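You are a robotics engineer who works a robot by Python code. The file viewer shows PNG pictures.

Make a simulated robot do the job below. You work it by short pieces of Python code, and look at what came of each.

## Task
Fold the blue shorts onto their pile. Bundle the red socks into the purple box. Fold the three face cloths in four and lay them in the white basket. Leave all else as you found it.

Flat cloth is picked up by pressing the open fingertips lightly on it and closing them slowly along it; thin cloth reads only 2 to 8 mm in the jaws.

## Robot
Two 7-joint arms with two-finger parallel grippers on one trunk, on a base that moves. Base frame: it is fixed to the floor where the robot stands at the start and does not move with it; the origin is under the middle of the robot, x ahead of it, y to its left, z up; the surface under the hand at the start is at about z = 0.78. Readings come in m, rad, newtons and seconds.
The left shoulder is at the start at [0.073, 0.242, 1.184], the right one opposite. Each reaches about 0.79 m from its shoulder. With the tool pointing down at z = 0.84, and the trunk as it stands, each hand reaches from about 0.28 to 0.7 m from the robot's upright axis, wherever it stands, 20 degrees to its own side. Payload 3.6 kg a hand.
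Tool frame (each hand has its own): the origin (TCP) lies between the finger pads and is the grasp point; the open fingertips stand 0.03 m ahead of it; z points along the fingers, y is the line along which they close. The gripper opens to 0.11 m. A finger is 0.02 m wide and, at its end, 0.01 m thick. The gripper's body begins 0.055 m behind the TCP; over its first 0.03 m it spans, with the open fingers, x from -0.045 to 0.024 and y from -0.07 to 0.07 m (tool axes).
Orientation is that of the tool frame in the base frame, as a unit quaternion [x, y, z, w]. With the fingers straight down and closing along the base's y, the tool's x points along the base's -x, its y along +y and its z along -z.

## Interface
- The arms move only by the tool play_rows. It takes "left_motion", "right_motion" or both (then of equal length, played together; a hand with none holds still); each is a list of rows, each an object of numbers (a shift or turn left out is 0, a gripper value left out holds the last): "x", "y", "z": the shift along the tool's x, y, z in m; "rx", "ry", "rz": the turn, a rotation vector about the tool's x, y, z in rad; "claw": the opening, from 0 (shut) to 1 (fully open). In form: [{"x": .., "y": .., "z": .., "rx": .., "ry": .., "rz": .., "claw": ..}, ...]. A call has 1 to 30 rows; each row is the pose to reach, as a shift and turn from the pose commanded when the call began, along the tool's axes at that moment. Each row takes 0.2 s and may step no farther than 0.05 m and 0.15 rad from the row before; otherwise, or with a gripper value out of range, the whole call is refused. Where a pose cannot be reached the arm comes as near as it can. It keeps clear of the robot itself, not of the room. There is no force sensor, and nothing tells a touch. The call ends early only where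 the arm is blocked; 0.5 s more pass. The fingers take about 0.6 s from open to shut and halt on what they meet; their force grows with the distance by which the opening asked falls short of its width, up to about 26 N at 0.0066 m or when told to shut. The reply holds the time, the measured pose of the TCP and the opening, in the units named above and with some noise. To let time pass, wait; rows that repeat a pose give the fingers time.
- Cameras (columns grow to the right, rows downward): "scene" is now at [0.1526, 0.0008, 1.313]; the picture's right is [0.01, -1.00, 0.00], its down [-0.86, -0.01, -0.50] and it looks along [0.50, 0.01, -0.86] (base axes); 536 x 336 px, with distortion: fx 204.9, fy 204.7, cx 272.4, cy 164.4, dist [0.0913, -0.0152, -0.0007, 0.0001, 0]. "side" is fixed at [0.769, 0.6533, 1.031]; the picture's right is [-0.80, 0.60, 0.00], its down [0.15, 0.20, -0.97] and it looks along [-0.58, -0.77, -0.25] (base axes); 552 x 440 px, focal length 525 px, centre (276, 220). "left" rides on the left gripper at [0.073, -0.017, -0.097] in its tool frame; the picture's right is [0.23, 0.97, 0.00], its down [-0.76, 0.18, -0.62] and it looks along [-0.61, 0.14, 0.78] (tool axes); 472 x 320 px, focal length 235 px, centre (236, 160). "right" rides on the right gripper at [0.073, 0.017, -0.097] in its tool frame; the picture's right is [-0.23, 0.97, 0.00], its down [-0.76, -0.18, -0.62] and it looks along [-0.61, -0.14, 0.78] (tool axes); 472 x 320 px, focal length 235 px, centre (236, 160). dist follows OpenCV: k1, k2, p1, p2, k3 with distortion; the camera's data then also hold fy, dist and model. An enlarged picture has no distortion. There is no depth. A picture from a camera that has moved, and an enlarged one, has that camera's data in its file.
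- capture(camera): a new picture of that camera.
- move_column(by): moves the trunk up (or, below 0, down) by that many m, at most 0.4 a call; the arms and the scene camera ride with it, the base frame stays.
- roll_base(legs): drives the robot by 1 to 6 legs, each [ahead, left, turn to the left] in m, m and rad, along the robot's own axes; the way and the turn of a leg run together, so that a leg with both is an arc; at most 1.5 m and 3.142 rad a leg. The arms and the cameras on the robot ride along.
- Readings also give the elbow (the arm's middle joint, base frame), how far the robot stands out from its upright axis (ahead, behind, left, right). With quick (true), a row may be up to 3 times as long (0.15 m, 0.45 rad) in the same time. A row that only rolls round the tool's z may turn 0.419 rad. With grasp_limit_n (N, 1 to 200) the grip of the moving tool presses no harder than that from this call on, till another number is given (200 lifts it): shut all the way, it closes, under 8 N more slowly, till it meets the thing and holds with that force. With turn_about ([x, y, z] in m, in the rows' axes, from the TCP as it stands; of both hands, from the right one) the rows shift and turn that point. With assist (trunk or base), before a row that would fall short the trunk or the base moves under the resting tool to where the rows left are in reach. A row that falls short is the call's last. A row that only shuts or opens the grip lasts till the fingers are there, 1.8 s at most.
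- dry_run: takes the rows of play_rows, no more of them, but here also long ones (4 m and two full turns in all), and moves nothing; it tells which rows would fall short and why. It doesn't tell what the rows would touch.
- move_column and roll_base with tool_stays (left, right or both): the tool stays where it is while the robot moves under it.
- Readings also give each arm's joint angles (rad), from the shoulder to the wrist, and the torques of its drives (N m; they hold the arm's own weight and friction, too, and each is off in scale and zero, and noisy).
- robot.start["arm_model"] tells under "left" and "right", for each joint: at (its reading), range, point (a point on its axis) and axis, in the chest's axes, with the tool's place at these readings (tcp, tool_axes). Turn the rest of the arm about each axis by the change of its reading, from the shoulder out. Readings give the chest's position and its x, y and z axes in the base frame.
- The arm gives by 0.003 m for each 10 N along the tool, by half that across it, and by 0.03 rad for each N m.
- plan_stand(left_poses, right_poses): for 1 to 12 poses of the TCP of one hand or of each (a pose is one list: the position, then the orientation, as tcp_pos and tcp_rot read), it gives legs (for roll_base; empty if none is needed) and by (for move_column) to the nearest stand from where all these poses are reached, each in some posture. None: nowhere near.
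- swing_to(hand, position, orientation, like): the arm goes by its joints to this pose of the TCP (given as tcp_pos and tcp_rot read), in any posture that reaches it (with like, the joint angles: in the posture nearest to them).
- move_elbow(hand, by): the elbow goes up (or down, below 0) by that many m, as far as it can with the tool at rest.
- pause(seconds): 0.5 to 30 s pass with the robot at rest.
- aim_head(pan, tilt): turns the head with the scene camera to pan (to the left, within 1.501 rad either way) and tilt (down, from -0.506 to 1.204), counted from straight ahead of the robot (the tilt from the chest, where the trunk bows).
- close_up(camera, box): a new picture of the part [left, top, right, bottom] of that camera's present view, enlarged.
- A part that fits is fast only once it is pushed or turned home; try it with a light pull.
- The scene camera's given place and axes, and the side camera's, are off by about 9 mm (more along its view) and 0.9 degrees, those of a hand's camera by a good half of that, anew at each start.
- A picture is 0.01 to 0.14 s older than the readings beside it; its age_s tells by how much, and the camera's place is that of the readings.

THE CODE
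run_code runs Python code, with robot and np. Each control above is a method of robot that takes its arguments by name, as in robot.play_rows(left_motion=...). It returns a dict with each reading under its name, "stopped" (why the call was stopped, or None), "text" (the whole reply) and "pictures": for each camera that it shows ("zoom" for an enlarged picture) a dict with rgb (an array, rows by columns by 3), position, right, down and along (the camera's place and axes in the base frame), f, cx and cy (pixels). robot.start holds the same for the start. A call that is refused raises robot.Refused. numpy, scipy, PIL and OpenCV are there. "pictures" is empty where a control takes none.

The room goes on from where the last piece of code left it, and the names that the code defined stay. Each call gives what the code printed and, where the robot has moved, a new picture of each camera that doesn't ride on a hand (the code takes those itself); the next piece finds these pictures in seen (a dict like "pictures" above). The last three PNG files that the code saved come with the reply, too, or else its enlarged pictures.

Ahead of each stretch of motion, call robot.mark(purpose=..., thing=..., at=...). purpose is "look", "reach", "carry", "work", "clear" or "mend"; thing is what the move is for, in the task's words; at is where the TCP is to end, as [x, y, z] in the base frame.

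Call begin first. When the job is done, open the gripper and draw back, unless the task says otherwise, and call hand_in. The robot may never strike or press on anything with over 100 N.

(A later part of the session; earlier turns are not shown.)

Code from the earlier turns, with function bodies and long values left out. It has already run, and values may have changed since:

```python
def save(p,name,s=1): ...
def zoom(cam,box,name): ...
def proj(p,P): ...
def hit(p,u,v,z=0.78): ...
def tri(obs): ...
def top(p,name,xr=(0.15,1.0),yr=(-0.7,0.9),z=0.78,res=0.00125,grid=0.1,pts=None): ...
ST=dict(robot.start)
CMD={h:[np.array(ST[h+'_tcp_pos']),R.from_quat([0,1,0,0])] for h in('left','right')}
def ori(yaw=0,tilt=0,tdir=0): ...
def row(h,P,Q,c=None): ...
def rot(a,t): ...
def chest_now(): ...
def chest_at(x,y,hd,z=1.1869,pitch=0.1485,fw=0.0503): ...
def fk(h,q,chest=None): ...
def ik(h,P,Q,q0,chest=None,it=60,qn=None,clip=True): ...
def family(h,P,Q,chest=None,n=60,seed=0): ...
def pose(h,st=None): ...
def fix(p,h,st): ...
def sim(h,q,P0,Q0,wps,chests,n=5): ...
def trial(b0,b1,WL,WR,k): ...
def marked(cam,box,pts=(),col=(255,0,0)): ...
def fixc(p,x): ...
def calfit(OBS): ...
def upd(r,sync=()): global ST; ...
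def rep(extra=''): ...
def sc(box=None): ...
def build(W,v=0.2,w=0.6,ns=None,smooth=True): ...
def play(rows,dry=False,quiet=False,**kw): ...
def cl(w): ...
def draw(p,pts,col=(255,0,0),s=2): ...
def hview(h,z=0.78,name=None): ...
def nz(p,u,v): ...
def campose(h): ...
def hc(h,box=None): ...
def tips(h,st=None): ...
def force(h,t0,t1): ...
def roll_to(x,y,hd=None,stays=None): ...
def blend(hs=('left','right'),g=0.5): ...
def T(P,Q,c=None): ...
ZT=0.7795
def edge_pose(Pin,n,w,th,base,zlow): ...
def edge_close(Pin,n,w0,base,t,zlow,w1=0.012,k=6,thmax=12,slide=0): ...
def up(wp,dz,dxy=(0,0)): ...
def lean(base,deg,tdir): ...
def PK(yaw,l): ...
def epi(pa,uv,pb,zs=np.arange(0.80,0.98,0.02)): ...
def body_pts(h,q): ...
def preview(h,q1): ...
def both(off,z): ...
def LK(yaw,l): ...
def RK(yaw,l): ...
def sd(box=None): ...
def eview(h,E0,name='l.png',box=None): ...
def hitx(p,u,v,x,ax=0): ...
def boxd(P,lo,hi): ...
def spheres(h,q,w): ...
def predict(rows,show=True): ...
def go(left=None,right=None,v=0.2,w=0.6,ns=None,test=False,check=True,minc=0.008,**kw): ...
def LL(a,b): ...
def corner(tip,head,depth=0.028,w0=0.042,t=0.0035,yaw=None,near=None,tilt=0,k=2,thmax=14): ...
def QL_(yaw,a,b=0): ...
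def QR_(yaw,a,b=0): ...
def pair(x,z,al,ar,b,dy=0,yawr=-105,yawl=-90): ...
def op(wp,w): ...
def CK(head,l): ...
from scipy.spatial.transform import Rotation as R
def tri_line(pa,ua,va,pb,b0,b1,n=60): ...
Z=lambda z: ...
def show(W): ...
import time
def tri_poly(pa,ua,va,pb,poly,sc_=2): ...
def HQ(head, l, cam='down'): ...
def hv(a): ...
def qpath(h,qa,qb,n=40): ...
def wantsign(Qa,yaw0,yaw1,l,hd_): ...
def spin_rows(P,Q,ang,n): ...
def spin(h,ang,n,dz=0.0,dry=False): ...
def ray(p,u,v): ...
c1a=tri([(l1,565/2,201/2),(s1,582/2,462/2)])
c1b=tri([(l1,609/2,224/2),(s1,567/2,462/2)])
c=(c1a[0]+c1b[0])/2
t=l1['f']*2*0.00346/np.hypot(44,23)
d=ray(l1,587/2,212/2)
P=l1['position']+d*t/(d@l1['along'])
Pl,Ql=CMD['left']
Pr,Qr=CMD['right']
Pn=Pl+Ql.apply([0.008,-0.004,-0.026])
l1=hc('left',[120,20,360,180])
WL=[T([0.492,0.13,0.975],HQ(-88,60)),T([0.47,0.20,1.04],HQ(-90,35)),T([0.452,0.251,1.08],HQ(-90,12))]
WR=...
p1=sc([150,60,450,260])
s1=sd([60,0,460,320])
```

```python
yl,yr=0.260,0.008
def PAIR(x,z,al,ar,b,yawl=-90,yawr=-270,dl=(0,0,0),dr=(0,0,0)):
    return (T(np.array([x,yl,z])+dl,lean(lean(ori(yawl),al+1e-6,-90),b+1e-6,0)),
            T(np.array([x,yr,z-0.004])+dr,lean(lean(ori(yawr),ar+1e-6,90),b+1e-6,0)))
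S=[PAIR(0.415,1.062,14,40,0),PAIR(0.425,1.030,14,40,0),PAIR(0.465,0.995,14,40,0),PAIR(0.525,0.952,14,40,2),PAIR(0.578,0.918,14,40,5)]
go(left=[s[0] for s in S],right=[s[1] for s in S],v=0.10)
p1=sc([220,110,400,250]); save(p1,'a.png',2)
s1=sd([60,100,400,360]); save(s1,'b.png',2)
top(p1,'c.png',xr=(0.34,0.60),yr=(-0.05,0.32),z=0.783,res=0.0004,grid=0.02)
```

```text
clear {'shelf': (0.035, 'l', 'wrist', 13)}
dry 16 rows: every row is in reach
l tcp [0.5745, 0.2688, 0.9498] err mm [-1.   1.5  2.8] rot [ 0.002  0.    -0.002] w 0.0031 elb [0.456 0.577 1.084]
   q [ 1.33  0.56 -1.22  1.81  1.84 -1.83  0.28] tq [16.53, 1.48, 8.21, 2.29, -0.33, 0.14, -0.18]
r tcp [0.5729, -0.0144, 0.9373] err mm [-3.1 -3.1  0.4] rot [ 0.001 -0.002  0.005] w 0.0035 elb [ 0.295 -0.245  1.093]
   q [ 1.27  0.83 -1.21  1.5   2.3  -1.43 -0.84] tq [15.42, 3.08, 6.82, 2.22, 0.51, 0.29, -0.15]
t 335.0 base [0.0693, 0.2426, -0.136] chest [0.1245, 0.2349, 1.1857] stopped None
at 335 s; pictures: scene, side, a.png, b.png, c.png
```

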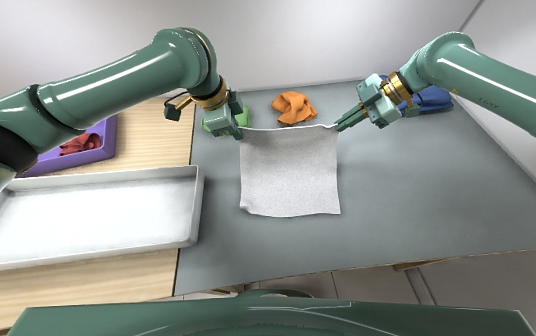

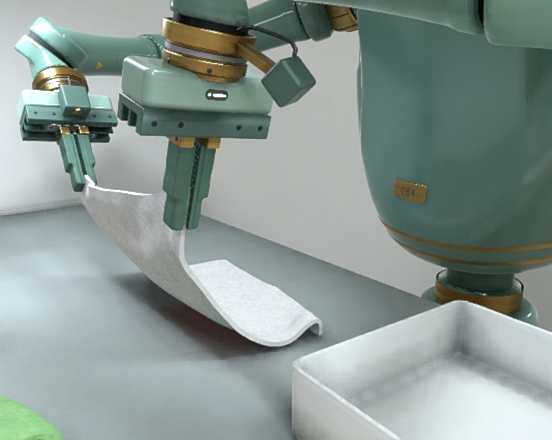

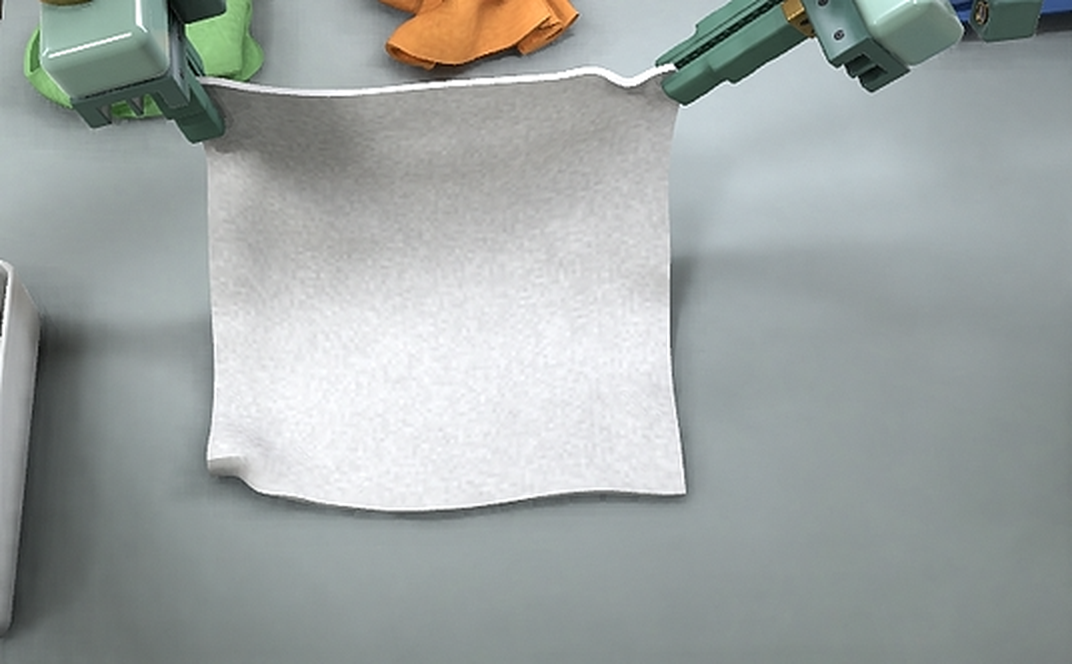

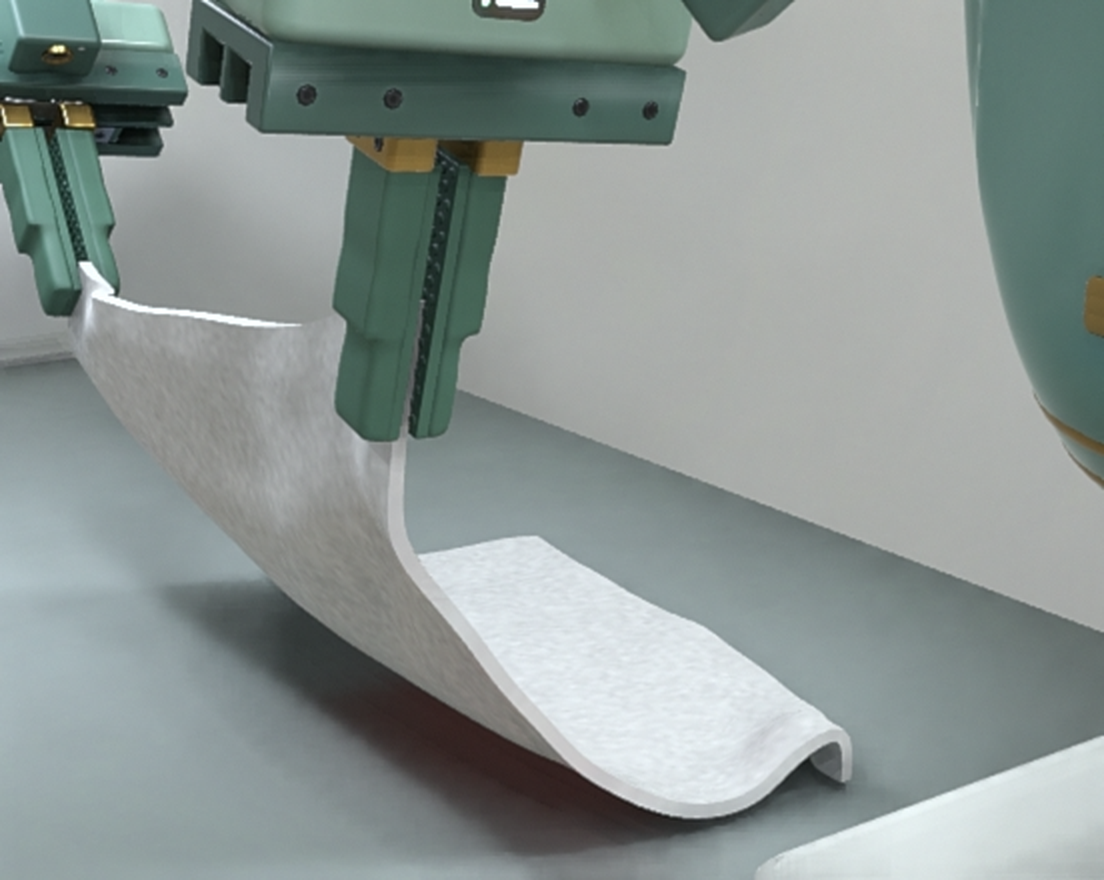

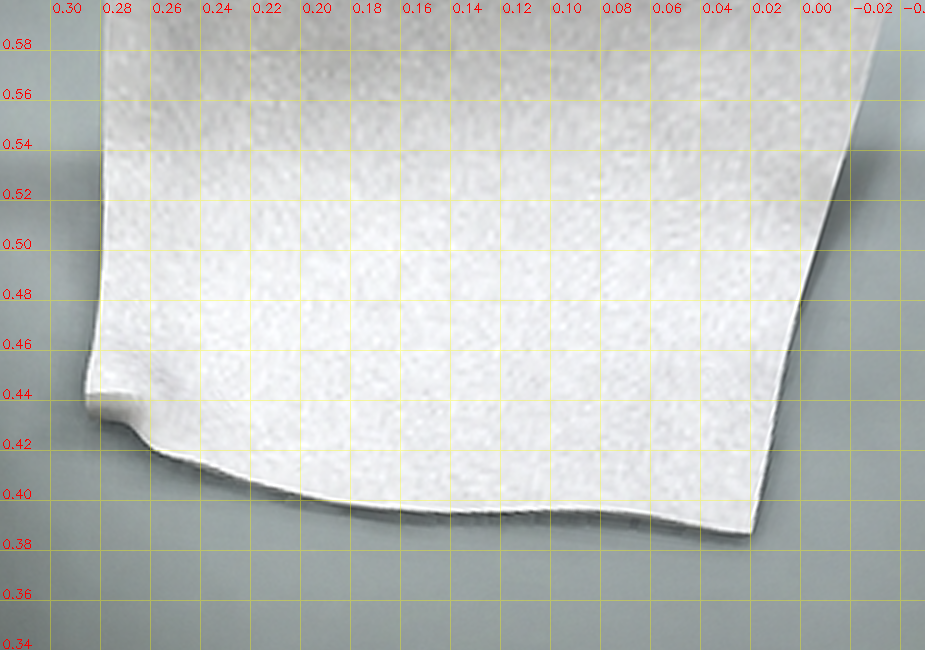

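```python
S=[PAIR(0.603,0.902,14,40,3),PAIR(0.632,0.888,14,40,3)]
go(left=[s[0] for s in S],right=[s[1] for s in S],v=0.10)
p1=sc([220,110,400,250]); save(p1,'a.png',2)
s1=sd([60,100,400,360]); save(s1,'b.png',2)
top(p1,'c.png',xr=(0.34,0.60),yr=(-0.05,0.32),z=0.783,res=0.0004,grid=0.02)
```

```text
clear {'shelf': (0.042, 'l', 'wrist', 0)}
dry 4 rows: every row is in reach
l tcp [0.6309, 0.271, 0.9177] err mm [0.4 3.7 0.6] rot [ 0.    -0.007  0.   ] w 0.0031 elb [0.459 0.558 1.07 ]
   q [ 1.29  0.48 -1.18  1.51  1.79 -1.77  0.04] tq [18.25, 1.19, 7.79, 2.99, -0.2, 0.05, -0.09]
r tcp [0.6299, -0.011, 0.9062] err mm [-0.9  0.3 -0.7] rot [ 0.    -0.005  0.002] w 0.0035 elb [ 0.339 -0.19   1.081]
   q [ 1.3   0.6  -1.2   1.09  2.34 -1.54 -0.96] tq [17.94, 2.34, 5.9, 2.91, 0.51, 0.3, -0.16]
t 336.6 base [0.0693, 0.2426, -0.136] chest [0.1243, 0.235, 1.1857] stopped None
at 337 s; pictures: scene, side, a.png, b.png, c.png
```

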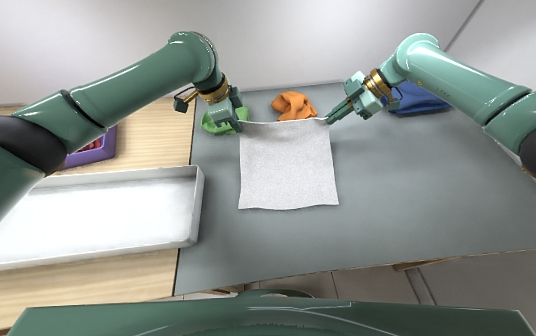

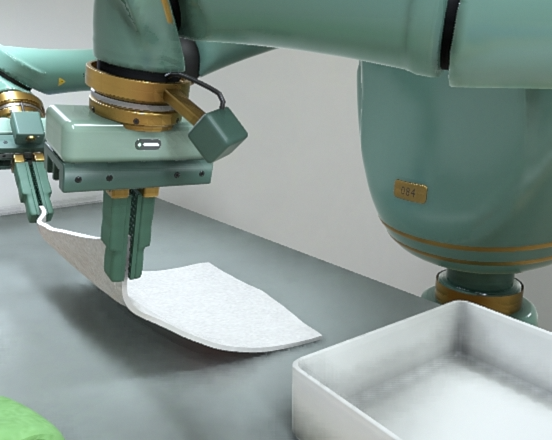

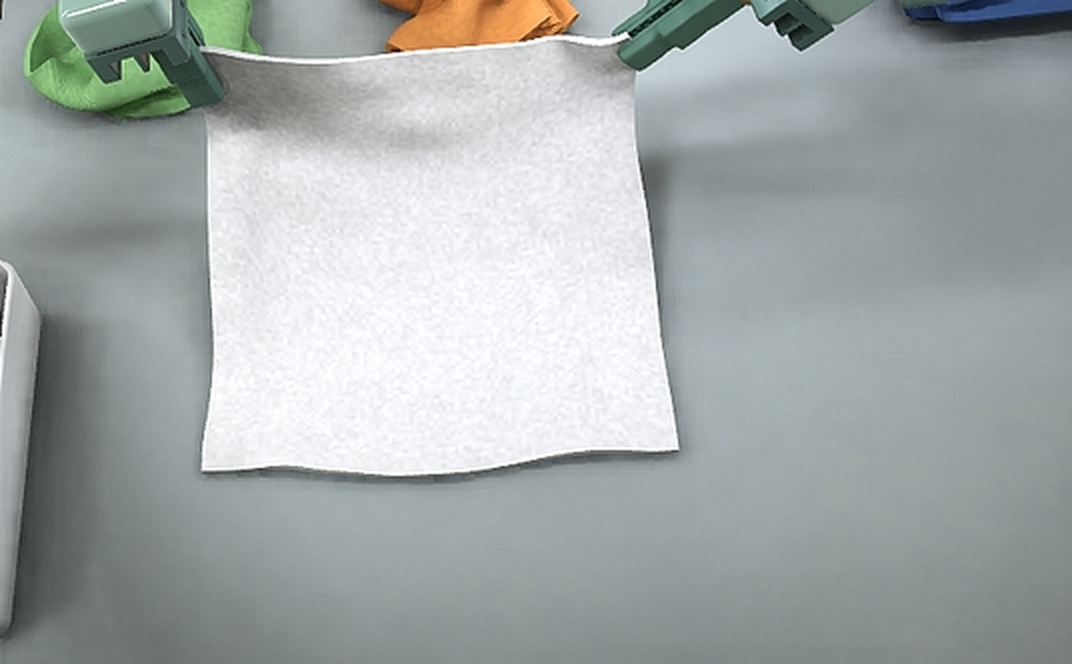

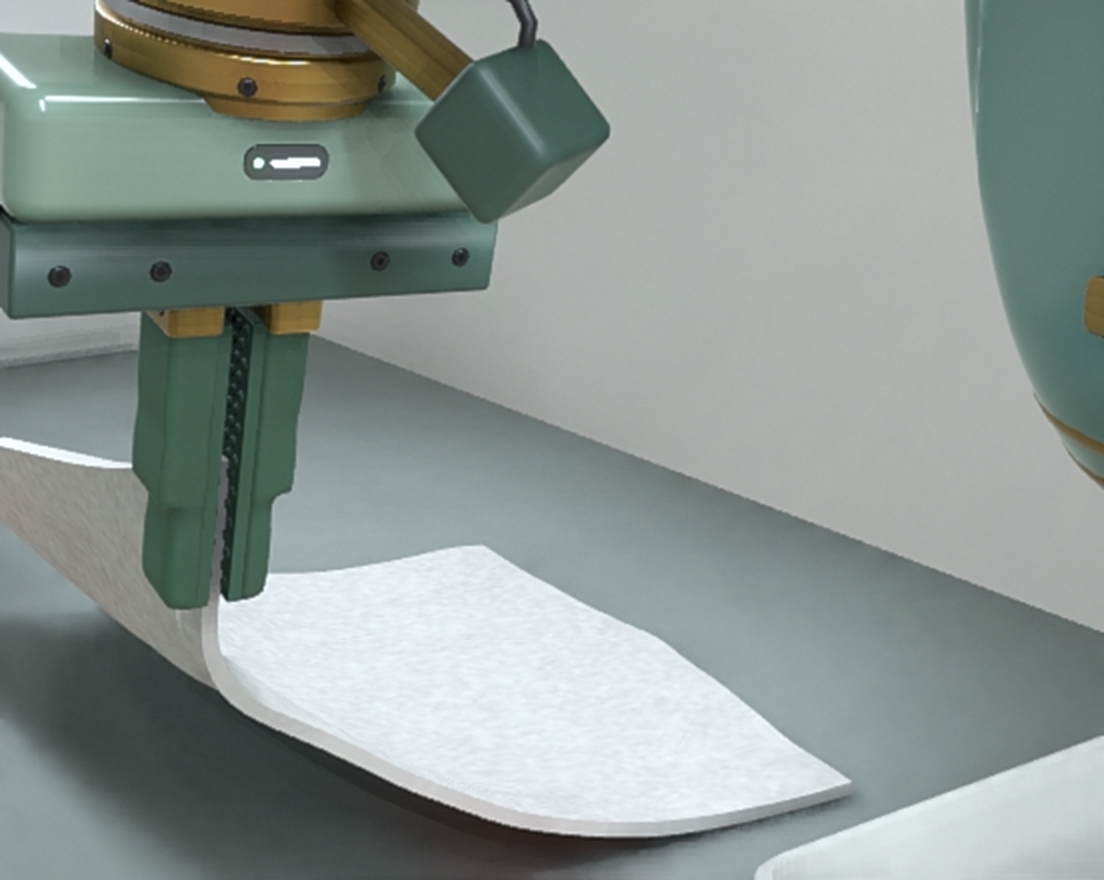

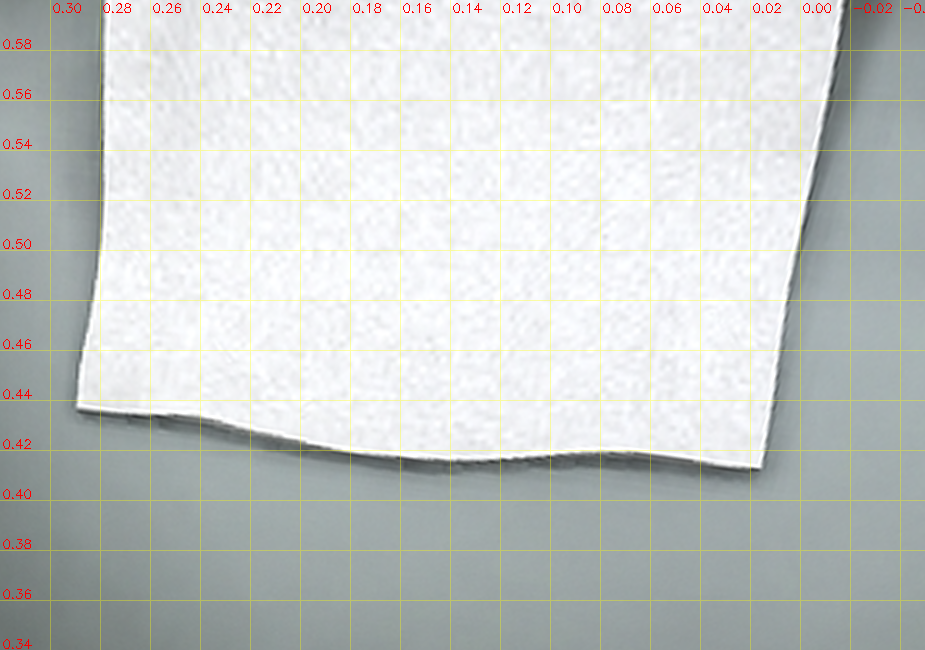

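```python
robot.mark(purpose="work",thing="white face cloth",at=[0.445,0.28,0.825])
def PR(pl,pr,al,ar,b,yawl=-90,yawr=-270):
    return (T(np.array(pl),lean(lean(ori(yawl),al+1e-6,-90),b+1e-6,0)),T(np.array(pr),lean(lean(ori(yawr),ar+1e-6,90),b+1e-6,0)))
S=[PR([0.585,0.265,0.893],[0.565,0.013,0.897],12,40,10,-92,-272),
   PR([0.535,0.270,0.870],[0.508,0.019,0.877],10,38,17,-94,-274),
   PR([0.490,0.274,0.836],[0.460,0.023,0.840],8,36,22,-94,-274),
   PR([0.466,0.276,0.811],[0.434,0.025,0.812],6,35,26,-94,-274),
   PR([0.458,0.276,0.797],[0.426,0.025,0.798],6,35,28,-94,-274)]
go(left=[s[0] for s in S],right=[s[1] for s in S],v=0.10)
p1=sc([220,130,380,250]); save(p1,'a.png',2)
s1=sd([100,180,400,400]); save(s1,'b.png',2)
top(p1,'c.png',xr=(0.38,0.60),yr=(-0.03,0.32),z=0.788,res=0.0004,grid=0.02)
```

```text
clear {'basketN': (0.039, 'l', 'cam', 14), 'basketR': (0.038, 'l', 'cam', 14), 'table': (0.035, 'r', 'body', 14)}
dry 15 rows: every row is in reach
l tcp [0.4448, 0.2808, 0.8234] err mm [0.8 1.7 0.1] rot [-0.005 -0.004  0.001] w 0.0032 elb [0.393 0.586 0.99 ]
   q [ 0.96  0.57 -1.57  2.25  0.97 -2.    0.75] tq [11.2, 0.42, 5.58, 4.25, -0.27, -0.29, -0.16]
r tcp [0.4113, 0.0103, 0.8187] err mm [-3.2  2.5 -1. ] rot [-0.001 -0.001  0.004] w 0.0035 elb [ 0.155 -0.292  1.066]
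   q [ 0.69  1.19 -1.25  2.17  1.16 -0.57 -0.71] tq [7.46, 6.62, 4.91, 4.31, 0.08, 0.36, -0.13]
t 340.2 base [0.0694, 0.2426, -0.136] chest [0.1249, 0.2365, 1.1846] stopped None
at 340 s; pictures: scene, side, a.png, b.png, c.png
```

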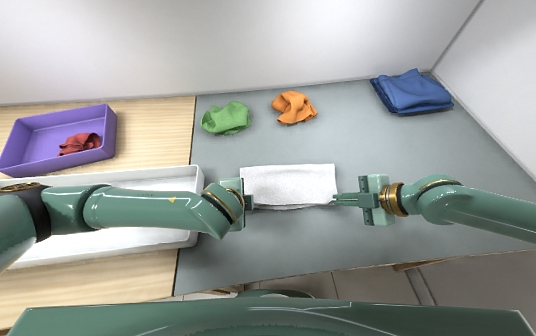

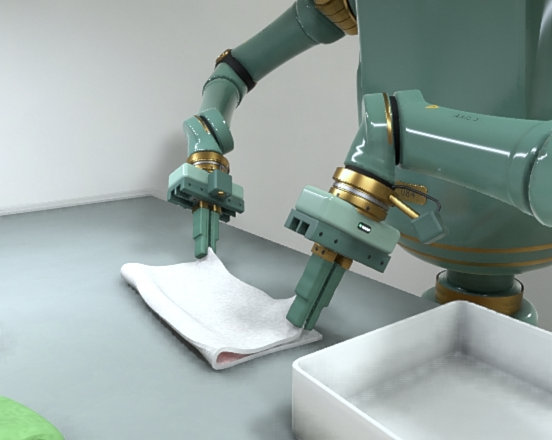

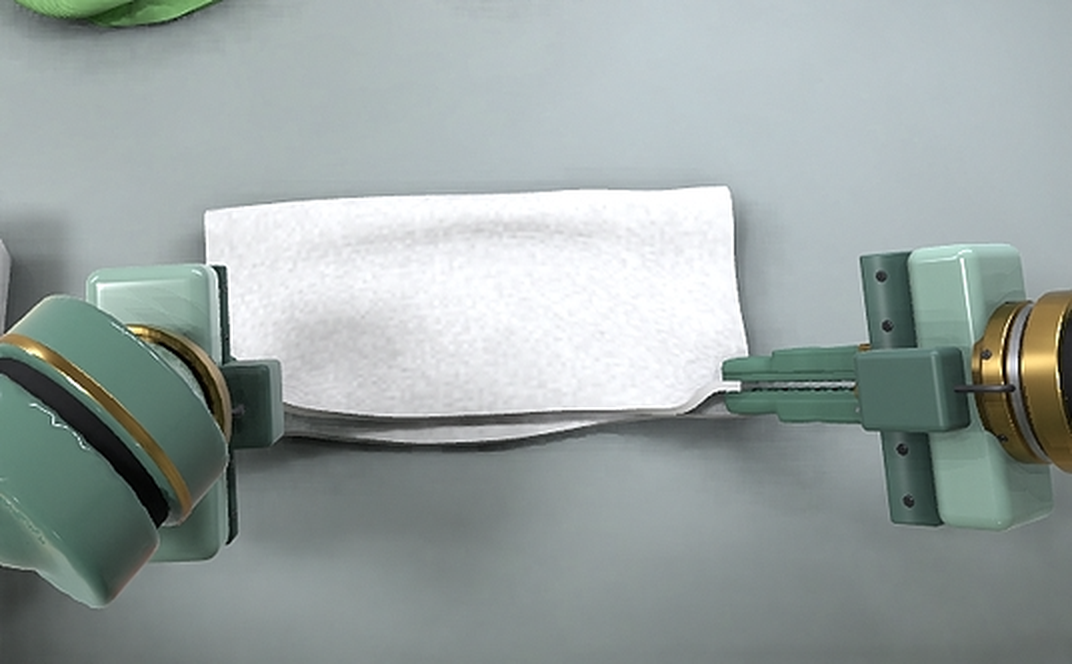

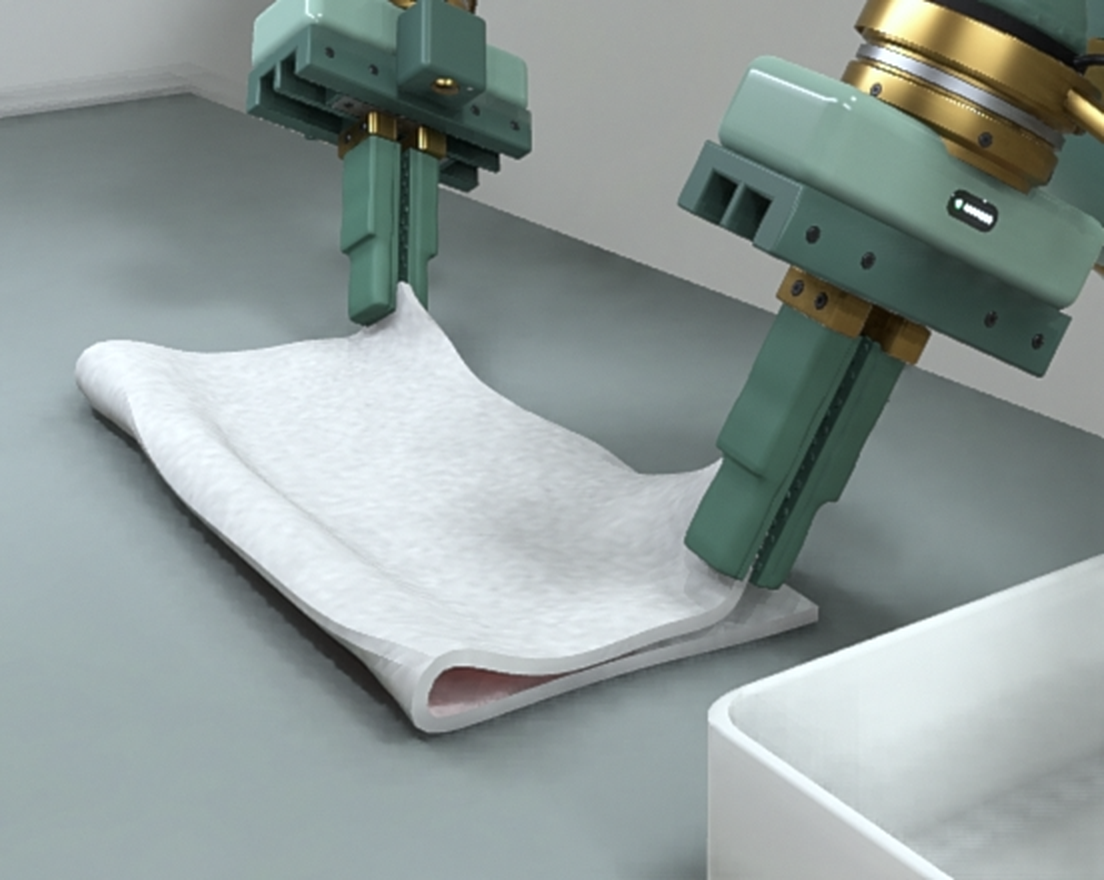

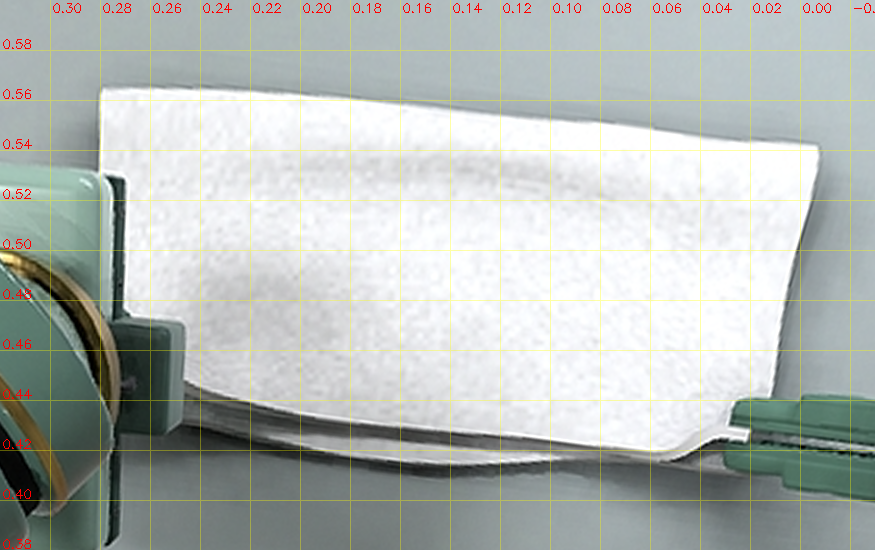

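```python
robot.mark(purpose="clear",thing="white face cloth",at=[0.47,0.47,0.97])
Pl,Ql=CMD['left']; Pr,Qr=CMD['right']
zl=Ql.apply([0,0,1]); zr=Qr.apply([0,0,1])
WL=[(Pl,Ql,cl(0.02)),(Pl+np.array([-0.028,0.003,0.022]),Ql,None),(Pl+np.array([-0.04,0.02,0.07]),Ql,None)]
WR=[(Pr,Qr,cl(0.02)),(Pr+np.array([-0.02,-0.012,0.016]),Qr,None),(Pr+np.array([-0.03,-0.02,0.06]),Qr,None)]
go(left=WL,right=WR,v=0.10)
p1=sc([220,130,380,250]); save(p1,'a.png',2)
s1=sd([100,180,400,400]); save(s1,'b.png',2)
top(p1,'c.png',xr=(0.38,0.60),yr=(-0.03,0.32),z=0.788,res=0.0004,grid=0.02)
for yw in (-364,-184):
    WL=[T([0.44,0.38,0.91],lean(ori(-50),10,-60)),T([0.47,0.47,0.94],lean(ori(-10),10,-90),cl(0.06))]
    WR=[T([0.45,0.12,0.87],lean(ori((yw-274)/2),20,70)),T([0.497,0.265,0.84],lean(ori(yw),7,-90),cl(0.06))]
    go(left=WL,right=WR,v=0.2,w=0.68,test=True)
```

```text
clear {'basketN': (0.039, 'l', 'cam', 0), 'basketR': (0.038, 'l', 'cam', 0), 'table': (0.035, 'r', 'body', 0)}
dry 6 rows: every row is in reach
l tcp [0.4047, 0.2991, 0.8898] err mm [ 0.7 -0.  -3.5] rot [ 0.005 -0.006  0.001] w 0.0204 elb [0.396 0.592 0.994]
   q [ 0.97  0.58 -1.5   2.51  1.32 -2.44  1.06] tq [11.48, 0.28, 5.57, 4.36, -0.58, -0.44, -0.08]
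r tcp [0.3845, -0.0117, 0.8787] err mm [ 0.   0.5 -1. ] rot [-0.001 -0.001  0.004] w 0.0203 elb [ 0.126 -0.314  1.116]
   q [ 0.73  1.4  -1.21  2.36  1.28 -0.58 -0.71] tq [7.25, 6.59, 4.98, 3.21, 0.2, 0.51, -0.2]
t 342.2 base [0.0693, 0.2426, -0.136] chest [0.1249, 0.2362, 1.1845] stopped None 
pred l [ 1.057  1.283 -0.93   2.309  2.107 -1.856  1.513] elb [0.313 0.75  1.127] err 0.008 marg 0.00
pred r [ 1.389 -0.11  -1.588  1.365  1.887 -2.015  2.089] elb [0.407 0.018 1.081] err 0.000 marg 0.12
clear {}
dry 15 rows: left hand would fall short: row 2, 3 (row 2: joint 4 at its end (1 is at the shoulder); short by 0.014 m and 0.105 rad; another posture of the arm reaches the last pose; with assist the robot looks for a place from which the rows are in reach)
pred l [ 1.055  1.282 -0.927  2.309  2.107 -1.857  1.513] elb [0.313 0.75  1.127] err 0.009 marg 0.00
pred r [ 1.392 -0.11  -1.591  1.365  1.888 -2.011 -1.053] elb [0.407 0.018 1.082] err 0.000 marg 0.15
clear {}
dry 14 rows: left hand would fall short: row 2, 3 (row 2: joint 4 at its end (1 is at the shoulder); short by 0.016 m and 0.122 rad; another posture of the arm reaches the last pose; with assist the robot looks for a place from which the rows are in reach)
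at 342 s; pictures: scene, side, a.png, b.png, c.png
```

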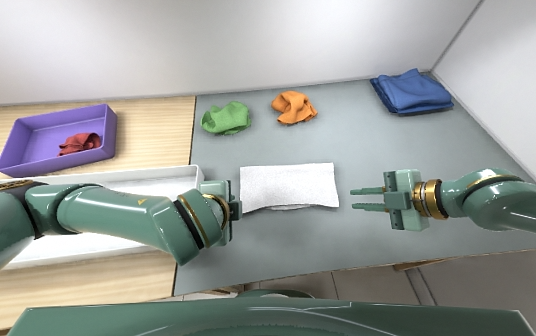

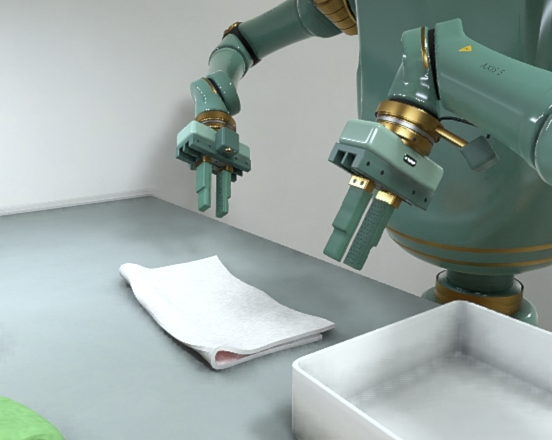

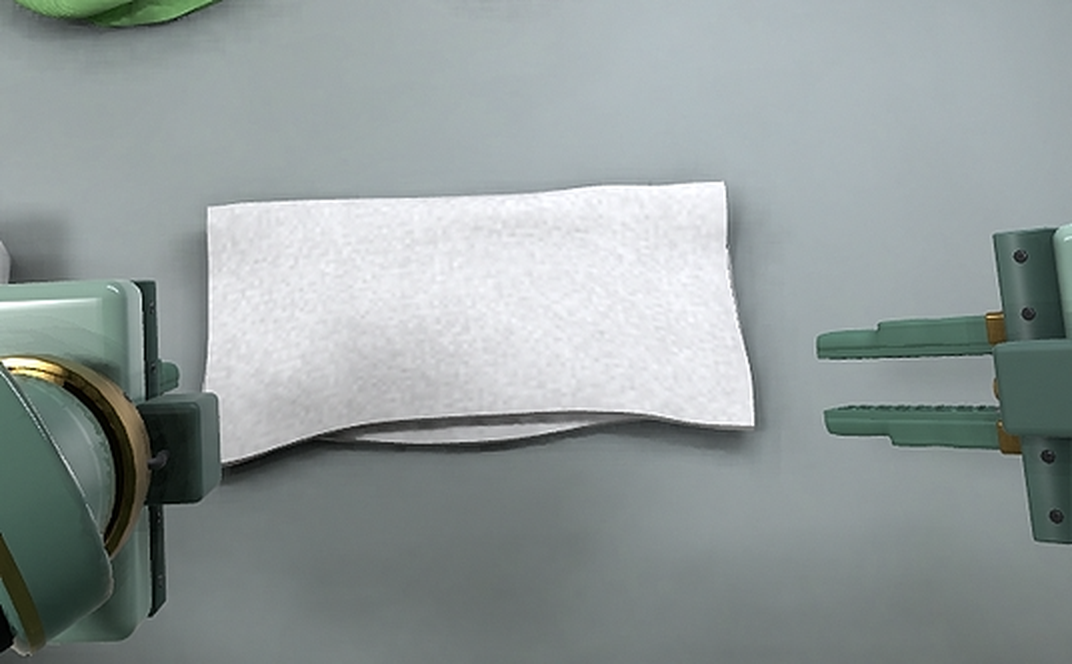

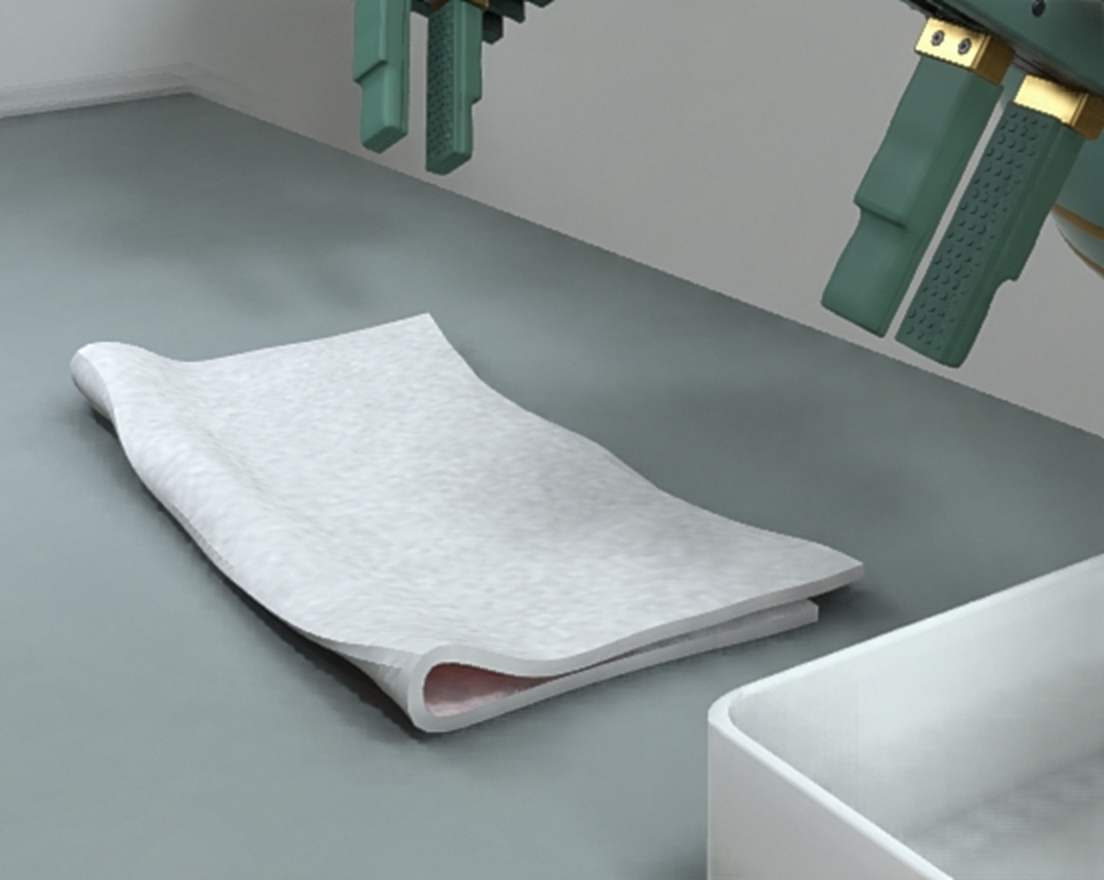

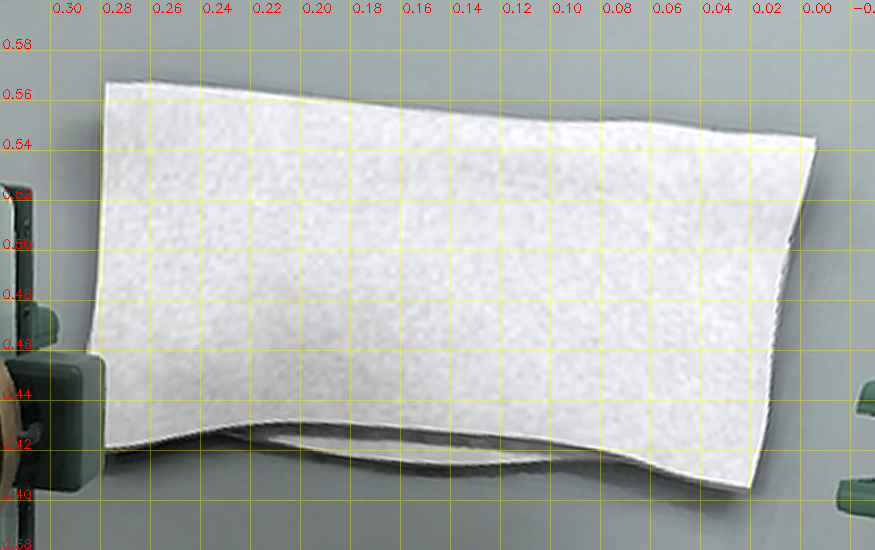

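```python
robot.mark(purpose="reach",thing="white face cloth",at=[0.492,0.265,0.813])
n2=hv(86)[:2]; Pin=np.array([0.492,0.281])-0.042*n2
E=edge_close(Pin,n2,0.058,ori(-184),0.0075,ZT-0.0012,w1=0.014,k=4,thmax=18)
show(E)
WL=[T([0.455,0.33,0.89],lean(ori(-75),12,-45)),T([0.475,0.42,0.93],lean(ori(-40),8,-80)),T([0.48,0.47,0.94],lean(ori(-8),8,-90),cl(0.06)),(None,None,None),(None,None,None)]
WR=[T([0.42,0.04,0.87],lean(ori(-255),28,60)),T([0.465,0.15,0.865],lean(ori(-220),12,60)),up(E[0],0.045),up(E[0],0.012),E[0]]
go(left=WL,right=WR,v=0.16,w=0.68)
s1=sd([170,270,330,390]); save(s1,'b.png',2)
r1=hc('right',[100,20,380,200]); save(r1,'a.png',2)
```

```text
tip [0.491 0.268 0.782] z [-0.01 -0.12 -0.99] x [ 1.   -0.07  0.  ] w 0.058 f+ [0.489 0.239 0.786] f- [0.493 0.297 0.779]
tip [0.491 0.262 0.782] z [-0.01 -0.14 -0.99] x [ 1.   -0.07  0.  ] w 0.047 f+ [0.489 0.239 0.786] f- [0.492 0.285 0.779]
tip [0.49  0.257 0.783] z [-0.01 -0.18 -0.98] x [ 1.   -0.07  0.  ] w 0.036 f+ [0.489 0.239 0.786] f- [0.491 0.274 0.779]
tip [0.49  0.251 0.783] z [-0.02 -0.24 -0.97] x [ 1.   -0.07  0.  ] w 0.025 f+ [0.489 0.239 0.786] f- [0.491 0.263 0.78 ]
tip [0.489 0.246 0.782] z [-0.02 -0.31 -0.95] x [ 1.   -0.07  0.  ] w 0.014 f+ [0.489 0.239 0.784] f- [0.49  0.252 0.78 ]
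clear {'basketR': (0.038, 'r', 'body', 17)}
dry 18 rows: every row is in reach
l tcp [0.4811, 0.4711, 0.9645] err mm [ 1.1 -3.1 -5.2] rot [ 0.003  0.001 -0.001] w 0.0600 elb [0.328 0.739 1.129]
   q [ 1.19  1.24 -1.08  2.26  2.1  -1.88  1.57] tq [10.16, 3.93, 7.52, 0.78, -0.08, 0.11, -0.18]
r tcp [0.4898, 0.2712, 0.8127] err mm [-1.5 -0.1  0.5] rot [ 0.003 -0.002  0.002] w 0.0583 elb [0.393 0.023 1.05 ]
   q [ 1.27 -0.13 -1.62  1.28  1.73 -1.91 -1.15] tq [11.44, -1.89, 3.64, 1.97, 0.11, -0.25, -0.26]
t 346.2 base [0.0693, 0.2426, -0.136] chest [0.1247, 0.2345, 1.1858] stopped None
at 346 s; pictures: scene, side, b.png, a.png
```

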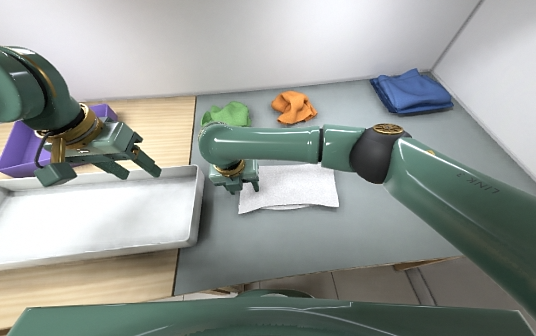

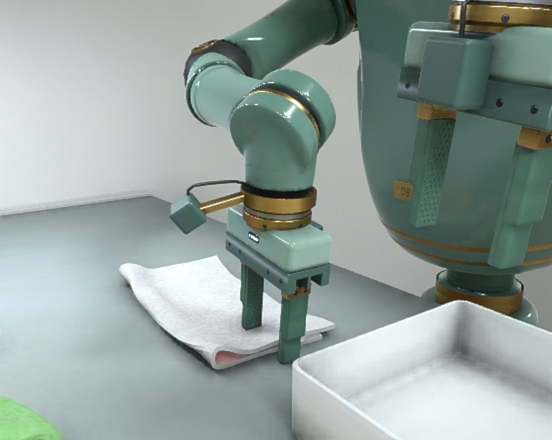

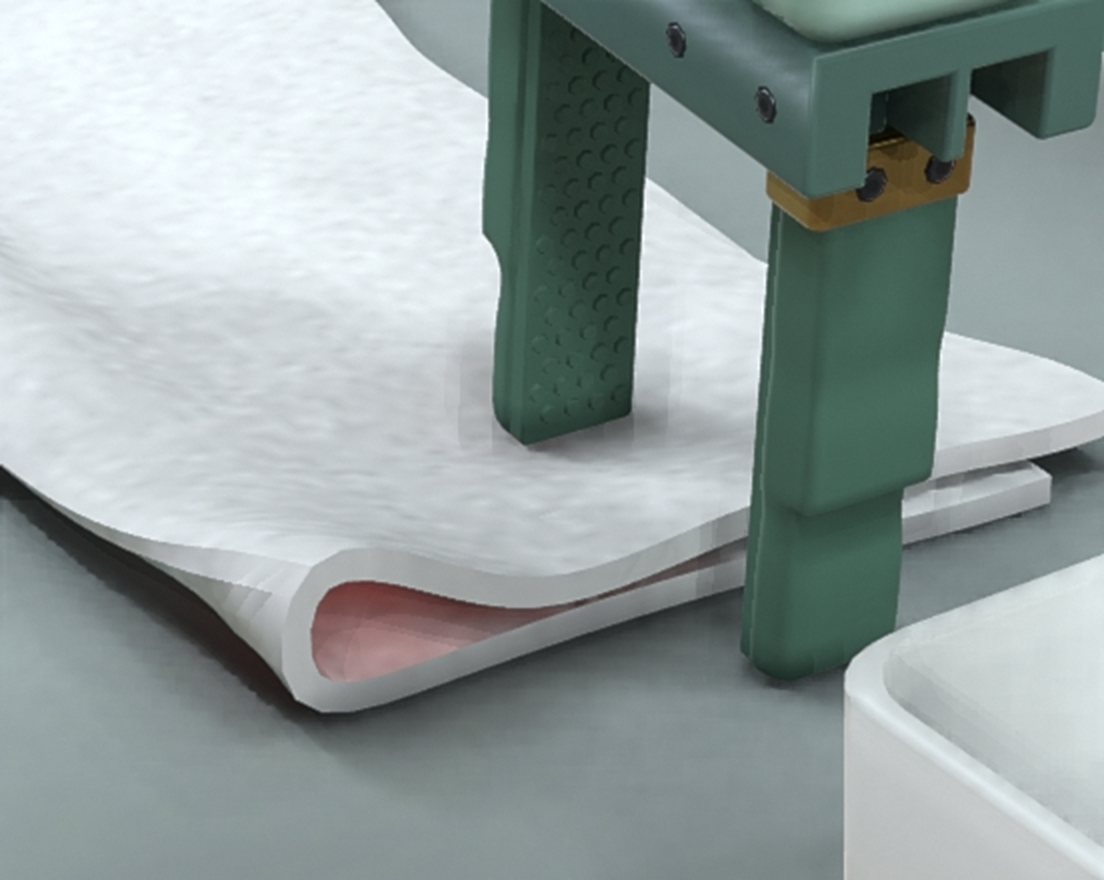

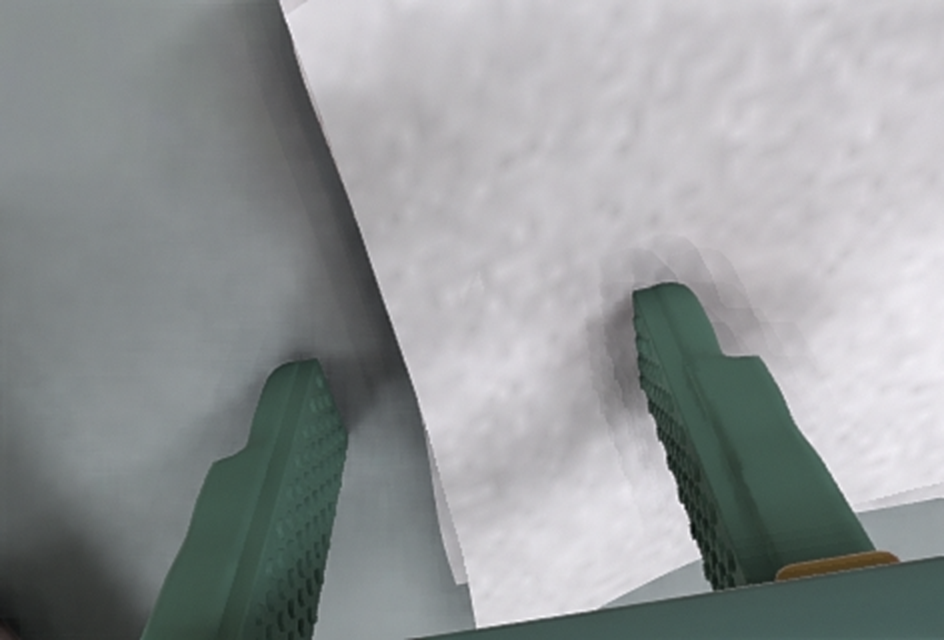

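```python
go(right=E[1:4],v=0.05,ns=[2,2,2])
s1=sd([170,270,330,390]); save(s1,'b.png',2)
r1=hc('right',[100,20,380,200]); save(r1,'a.png',2)
```

```text
clear {'basketR': (0.04, 'r', 'body', 0), 'hands': (0.047, 5)}
dry 6 rows: every row is in reach
l tcp [0.4825, 0.4728, 0.9656] err mm [ 2.5 -1.4 -4.1] rot [ 0.003  0.001 -0.001] w 0.0600 elb [0.328 0.739 1.129]
   q [ 1.19  1.24 -1.07  2.26  2.1  -1.88  1.57] tq [10.71, 5.13, 7.71, 1.32, -0.01, 0.03, -0.16]
r tcp [0.4894, 0.2621, 0.8143] err mm [-1.   3.7  2.4] rot [ 0.01  -0.     0.003] w 0.0248 elb [0.398 0.041 1.056]
   q [ 1.3  -0.18 -1.67  1.22  1.81 -2.01 -1.09] tq [12.9, -0.61, 3.76, 1.03, -0.02, -0.77, -0.22]
t 347.8 base [0.0693, 0.2426, -0.136] chest [0.1247, 0.236, 1.1848] stopped None
at 348 s; pictures: scene, side, b.png, a.png
```

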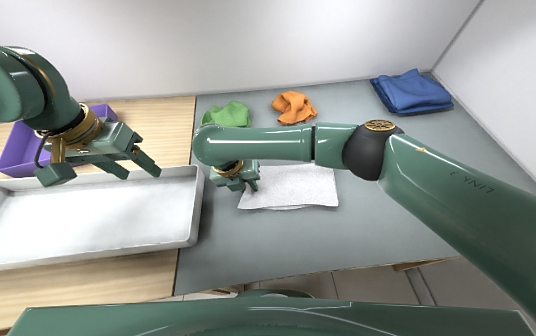

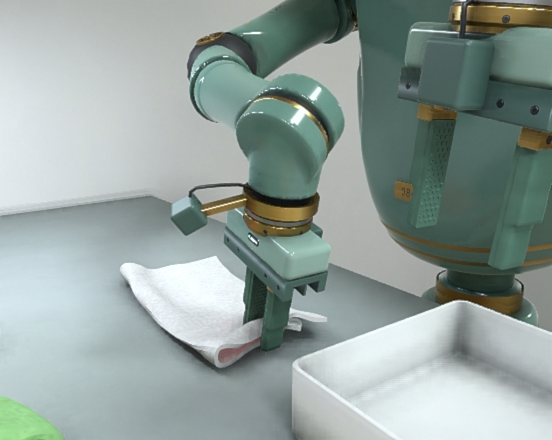

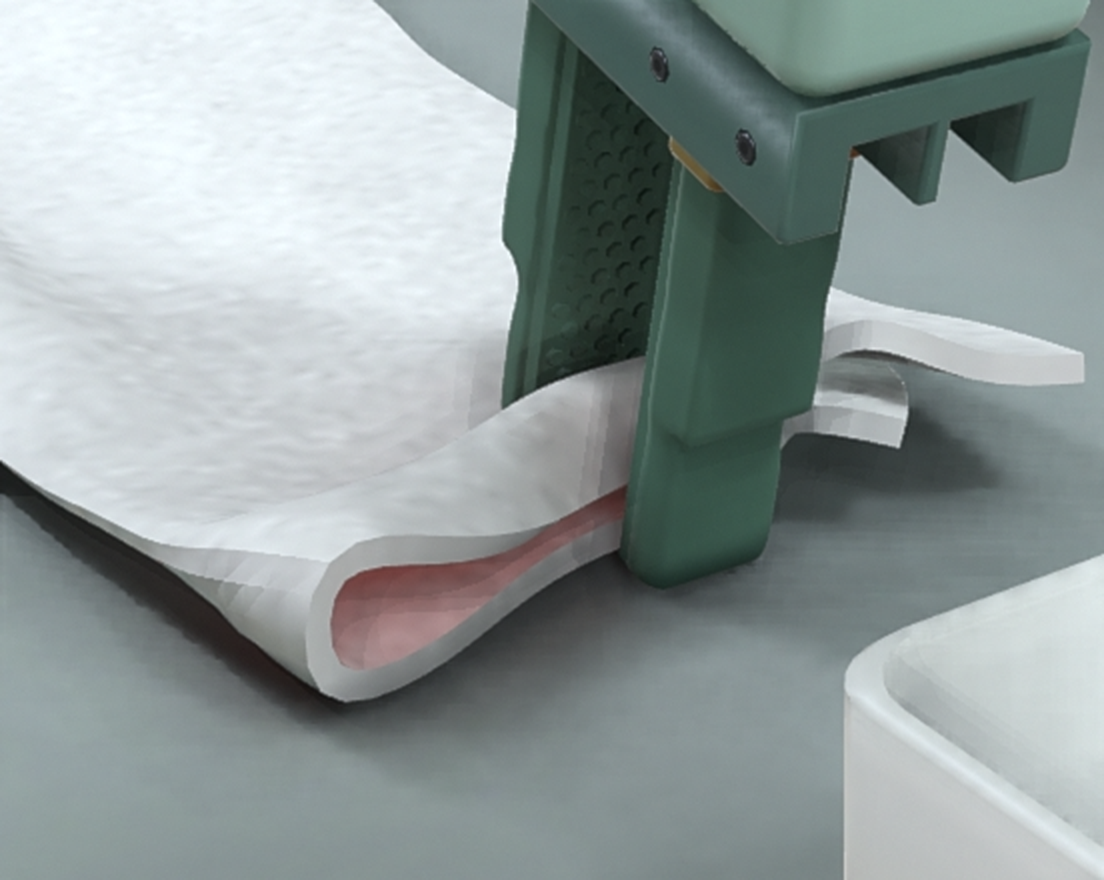

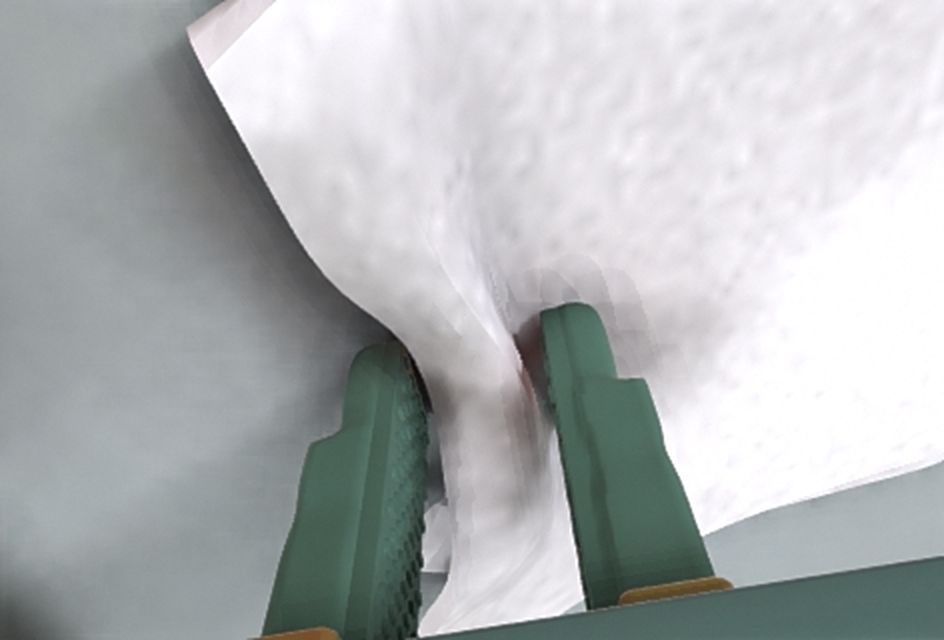

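```python
go(right=[E[4],(None,None,0.0)],v=0.05,ns=[2,1])
print(ST['right_gripper_width'])
robot.mark(purpose="work",thing="white face cloth",at=[0.477,0.04,0.83])
go(right=[T([0.489,0.238,0.825],lean(ori(-184),10,-94))],v=0.08)
s1=sd([150,230,350,390]); save(s1,'b.png',2)
r1=hc('right',[100,20,380,200]); save(r1,'a.png',2)
```

```text
clear {'basketR': (0.042, 'r', 'body', 0), 'hands': (0.041, 1)}
dry 3 rows: every row is in reach
l tcp [0.4822, 0.4726, 0.9657] err mm [ 2.2 -1.6 -4. ] rot [ 0.003  0.001 -0.001] w 0.0600 elb [0.328 0.739 1.129]
   q [ 1.19  1.24 -1.07  2.26  2.1  -1.88  1.57] tq [10.8, 4.89, 7.16, 0.85, -0.05, 0.06, -0.14]
r tcp [0.4888, 0.2579, 0.8125] err mm [-1.4  2.9  1.7] rot [ 0.003 -0.003  0.003] w 0.0064 elb [0.393 0.051 1.059]
   q [ 1.31 -0.22 -1.71  1.16  1.86 -2.08 -1.06] tq [12.49, -1.02, 3.17, 0.55, -0.22, -0.46, -0.09]
t 348.8 base [0.0693, 0.2426, -0.136] chest [0.1244, 0.2358, 1.1849] stopped None 
0.0064
clear {'hands': (0.047, 0)}
dry 3 rows: every row is in reach
l tcp [0.4825, 0.4724, 0.9658] err mm [ 2.5 -1.8 -3.9] rot [ 0.003  0.003 -0.001] w 0.0600 elb [0.328 0.739 1.129]
   q [ 1.19  1.24 -1.07  2.27  2.1  -1.88  1.57] tq [10.99, 4.09, 7.81, 1.03, -0.12, -0.05, -0.12]
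r tcp [0.4883, 0.2448, 0.8544] err mm [-1.1  1.6 -0.1] rot [-0.002 -0.008  0.   ] w 0.0062 elb [0.405 0.005 1.076]
   q [ 1.38 -0.06 -1.63  1.42  1.89 -2.04 -1.02] tq [15.94, -2.77, 6.39, 2.13, 0.1, -0.23, -0.19]
t 350.0 base [0.0693, 0.2426, -0.136] chest [0.1248, 0.2355, 1.1848] stopped None
at 350 s; pictures: scene, side, b.png, a.png
```

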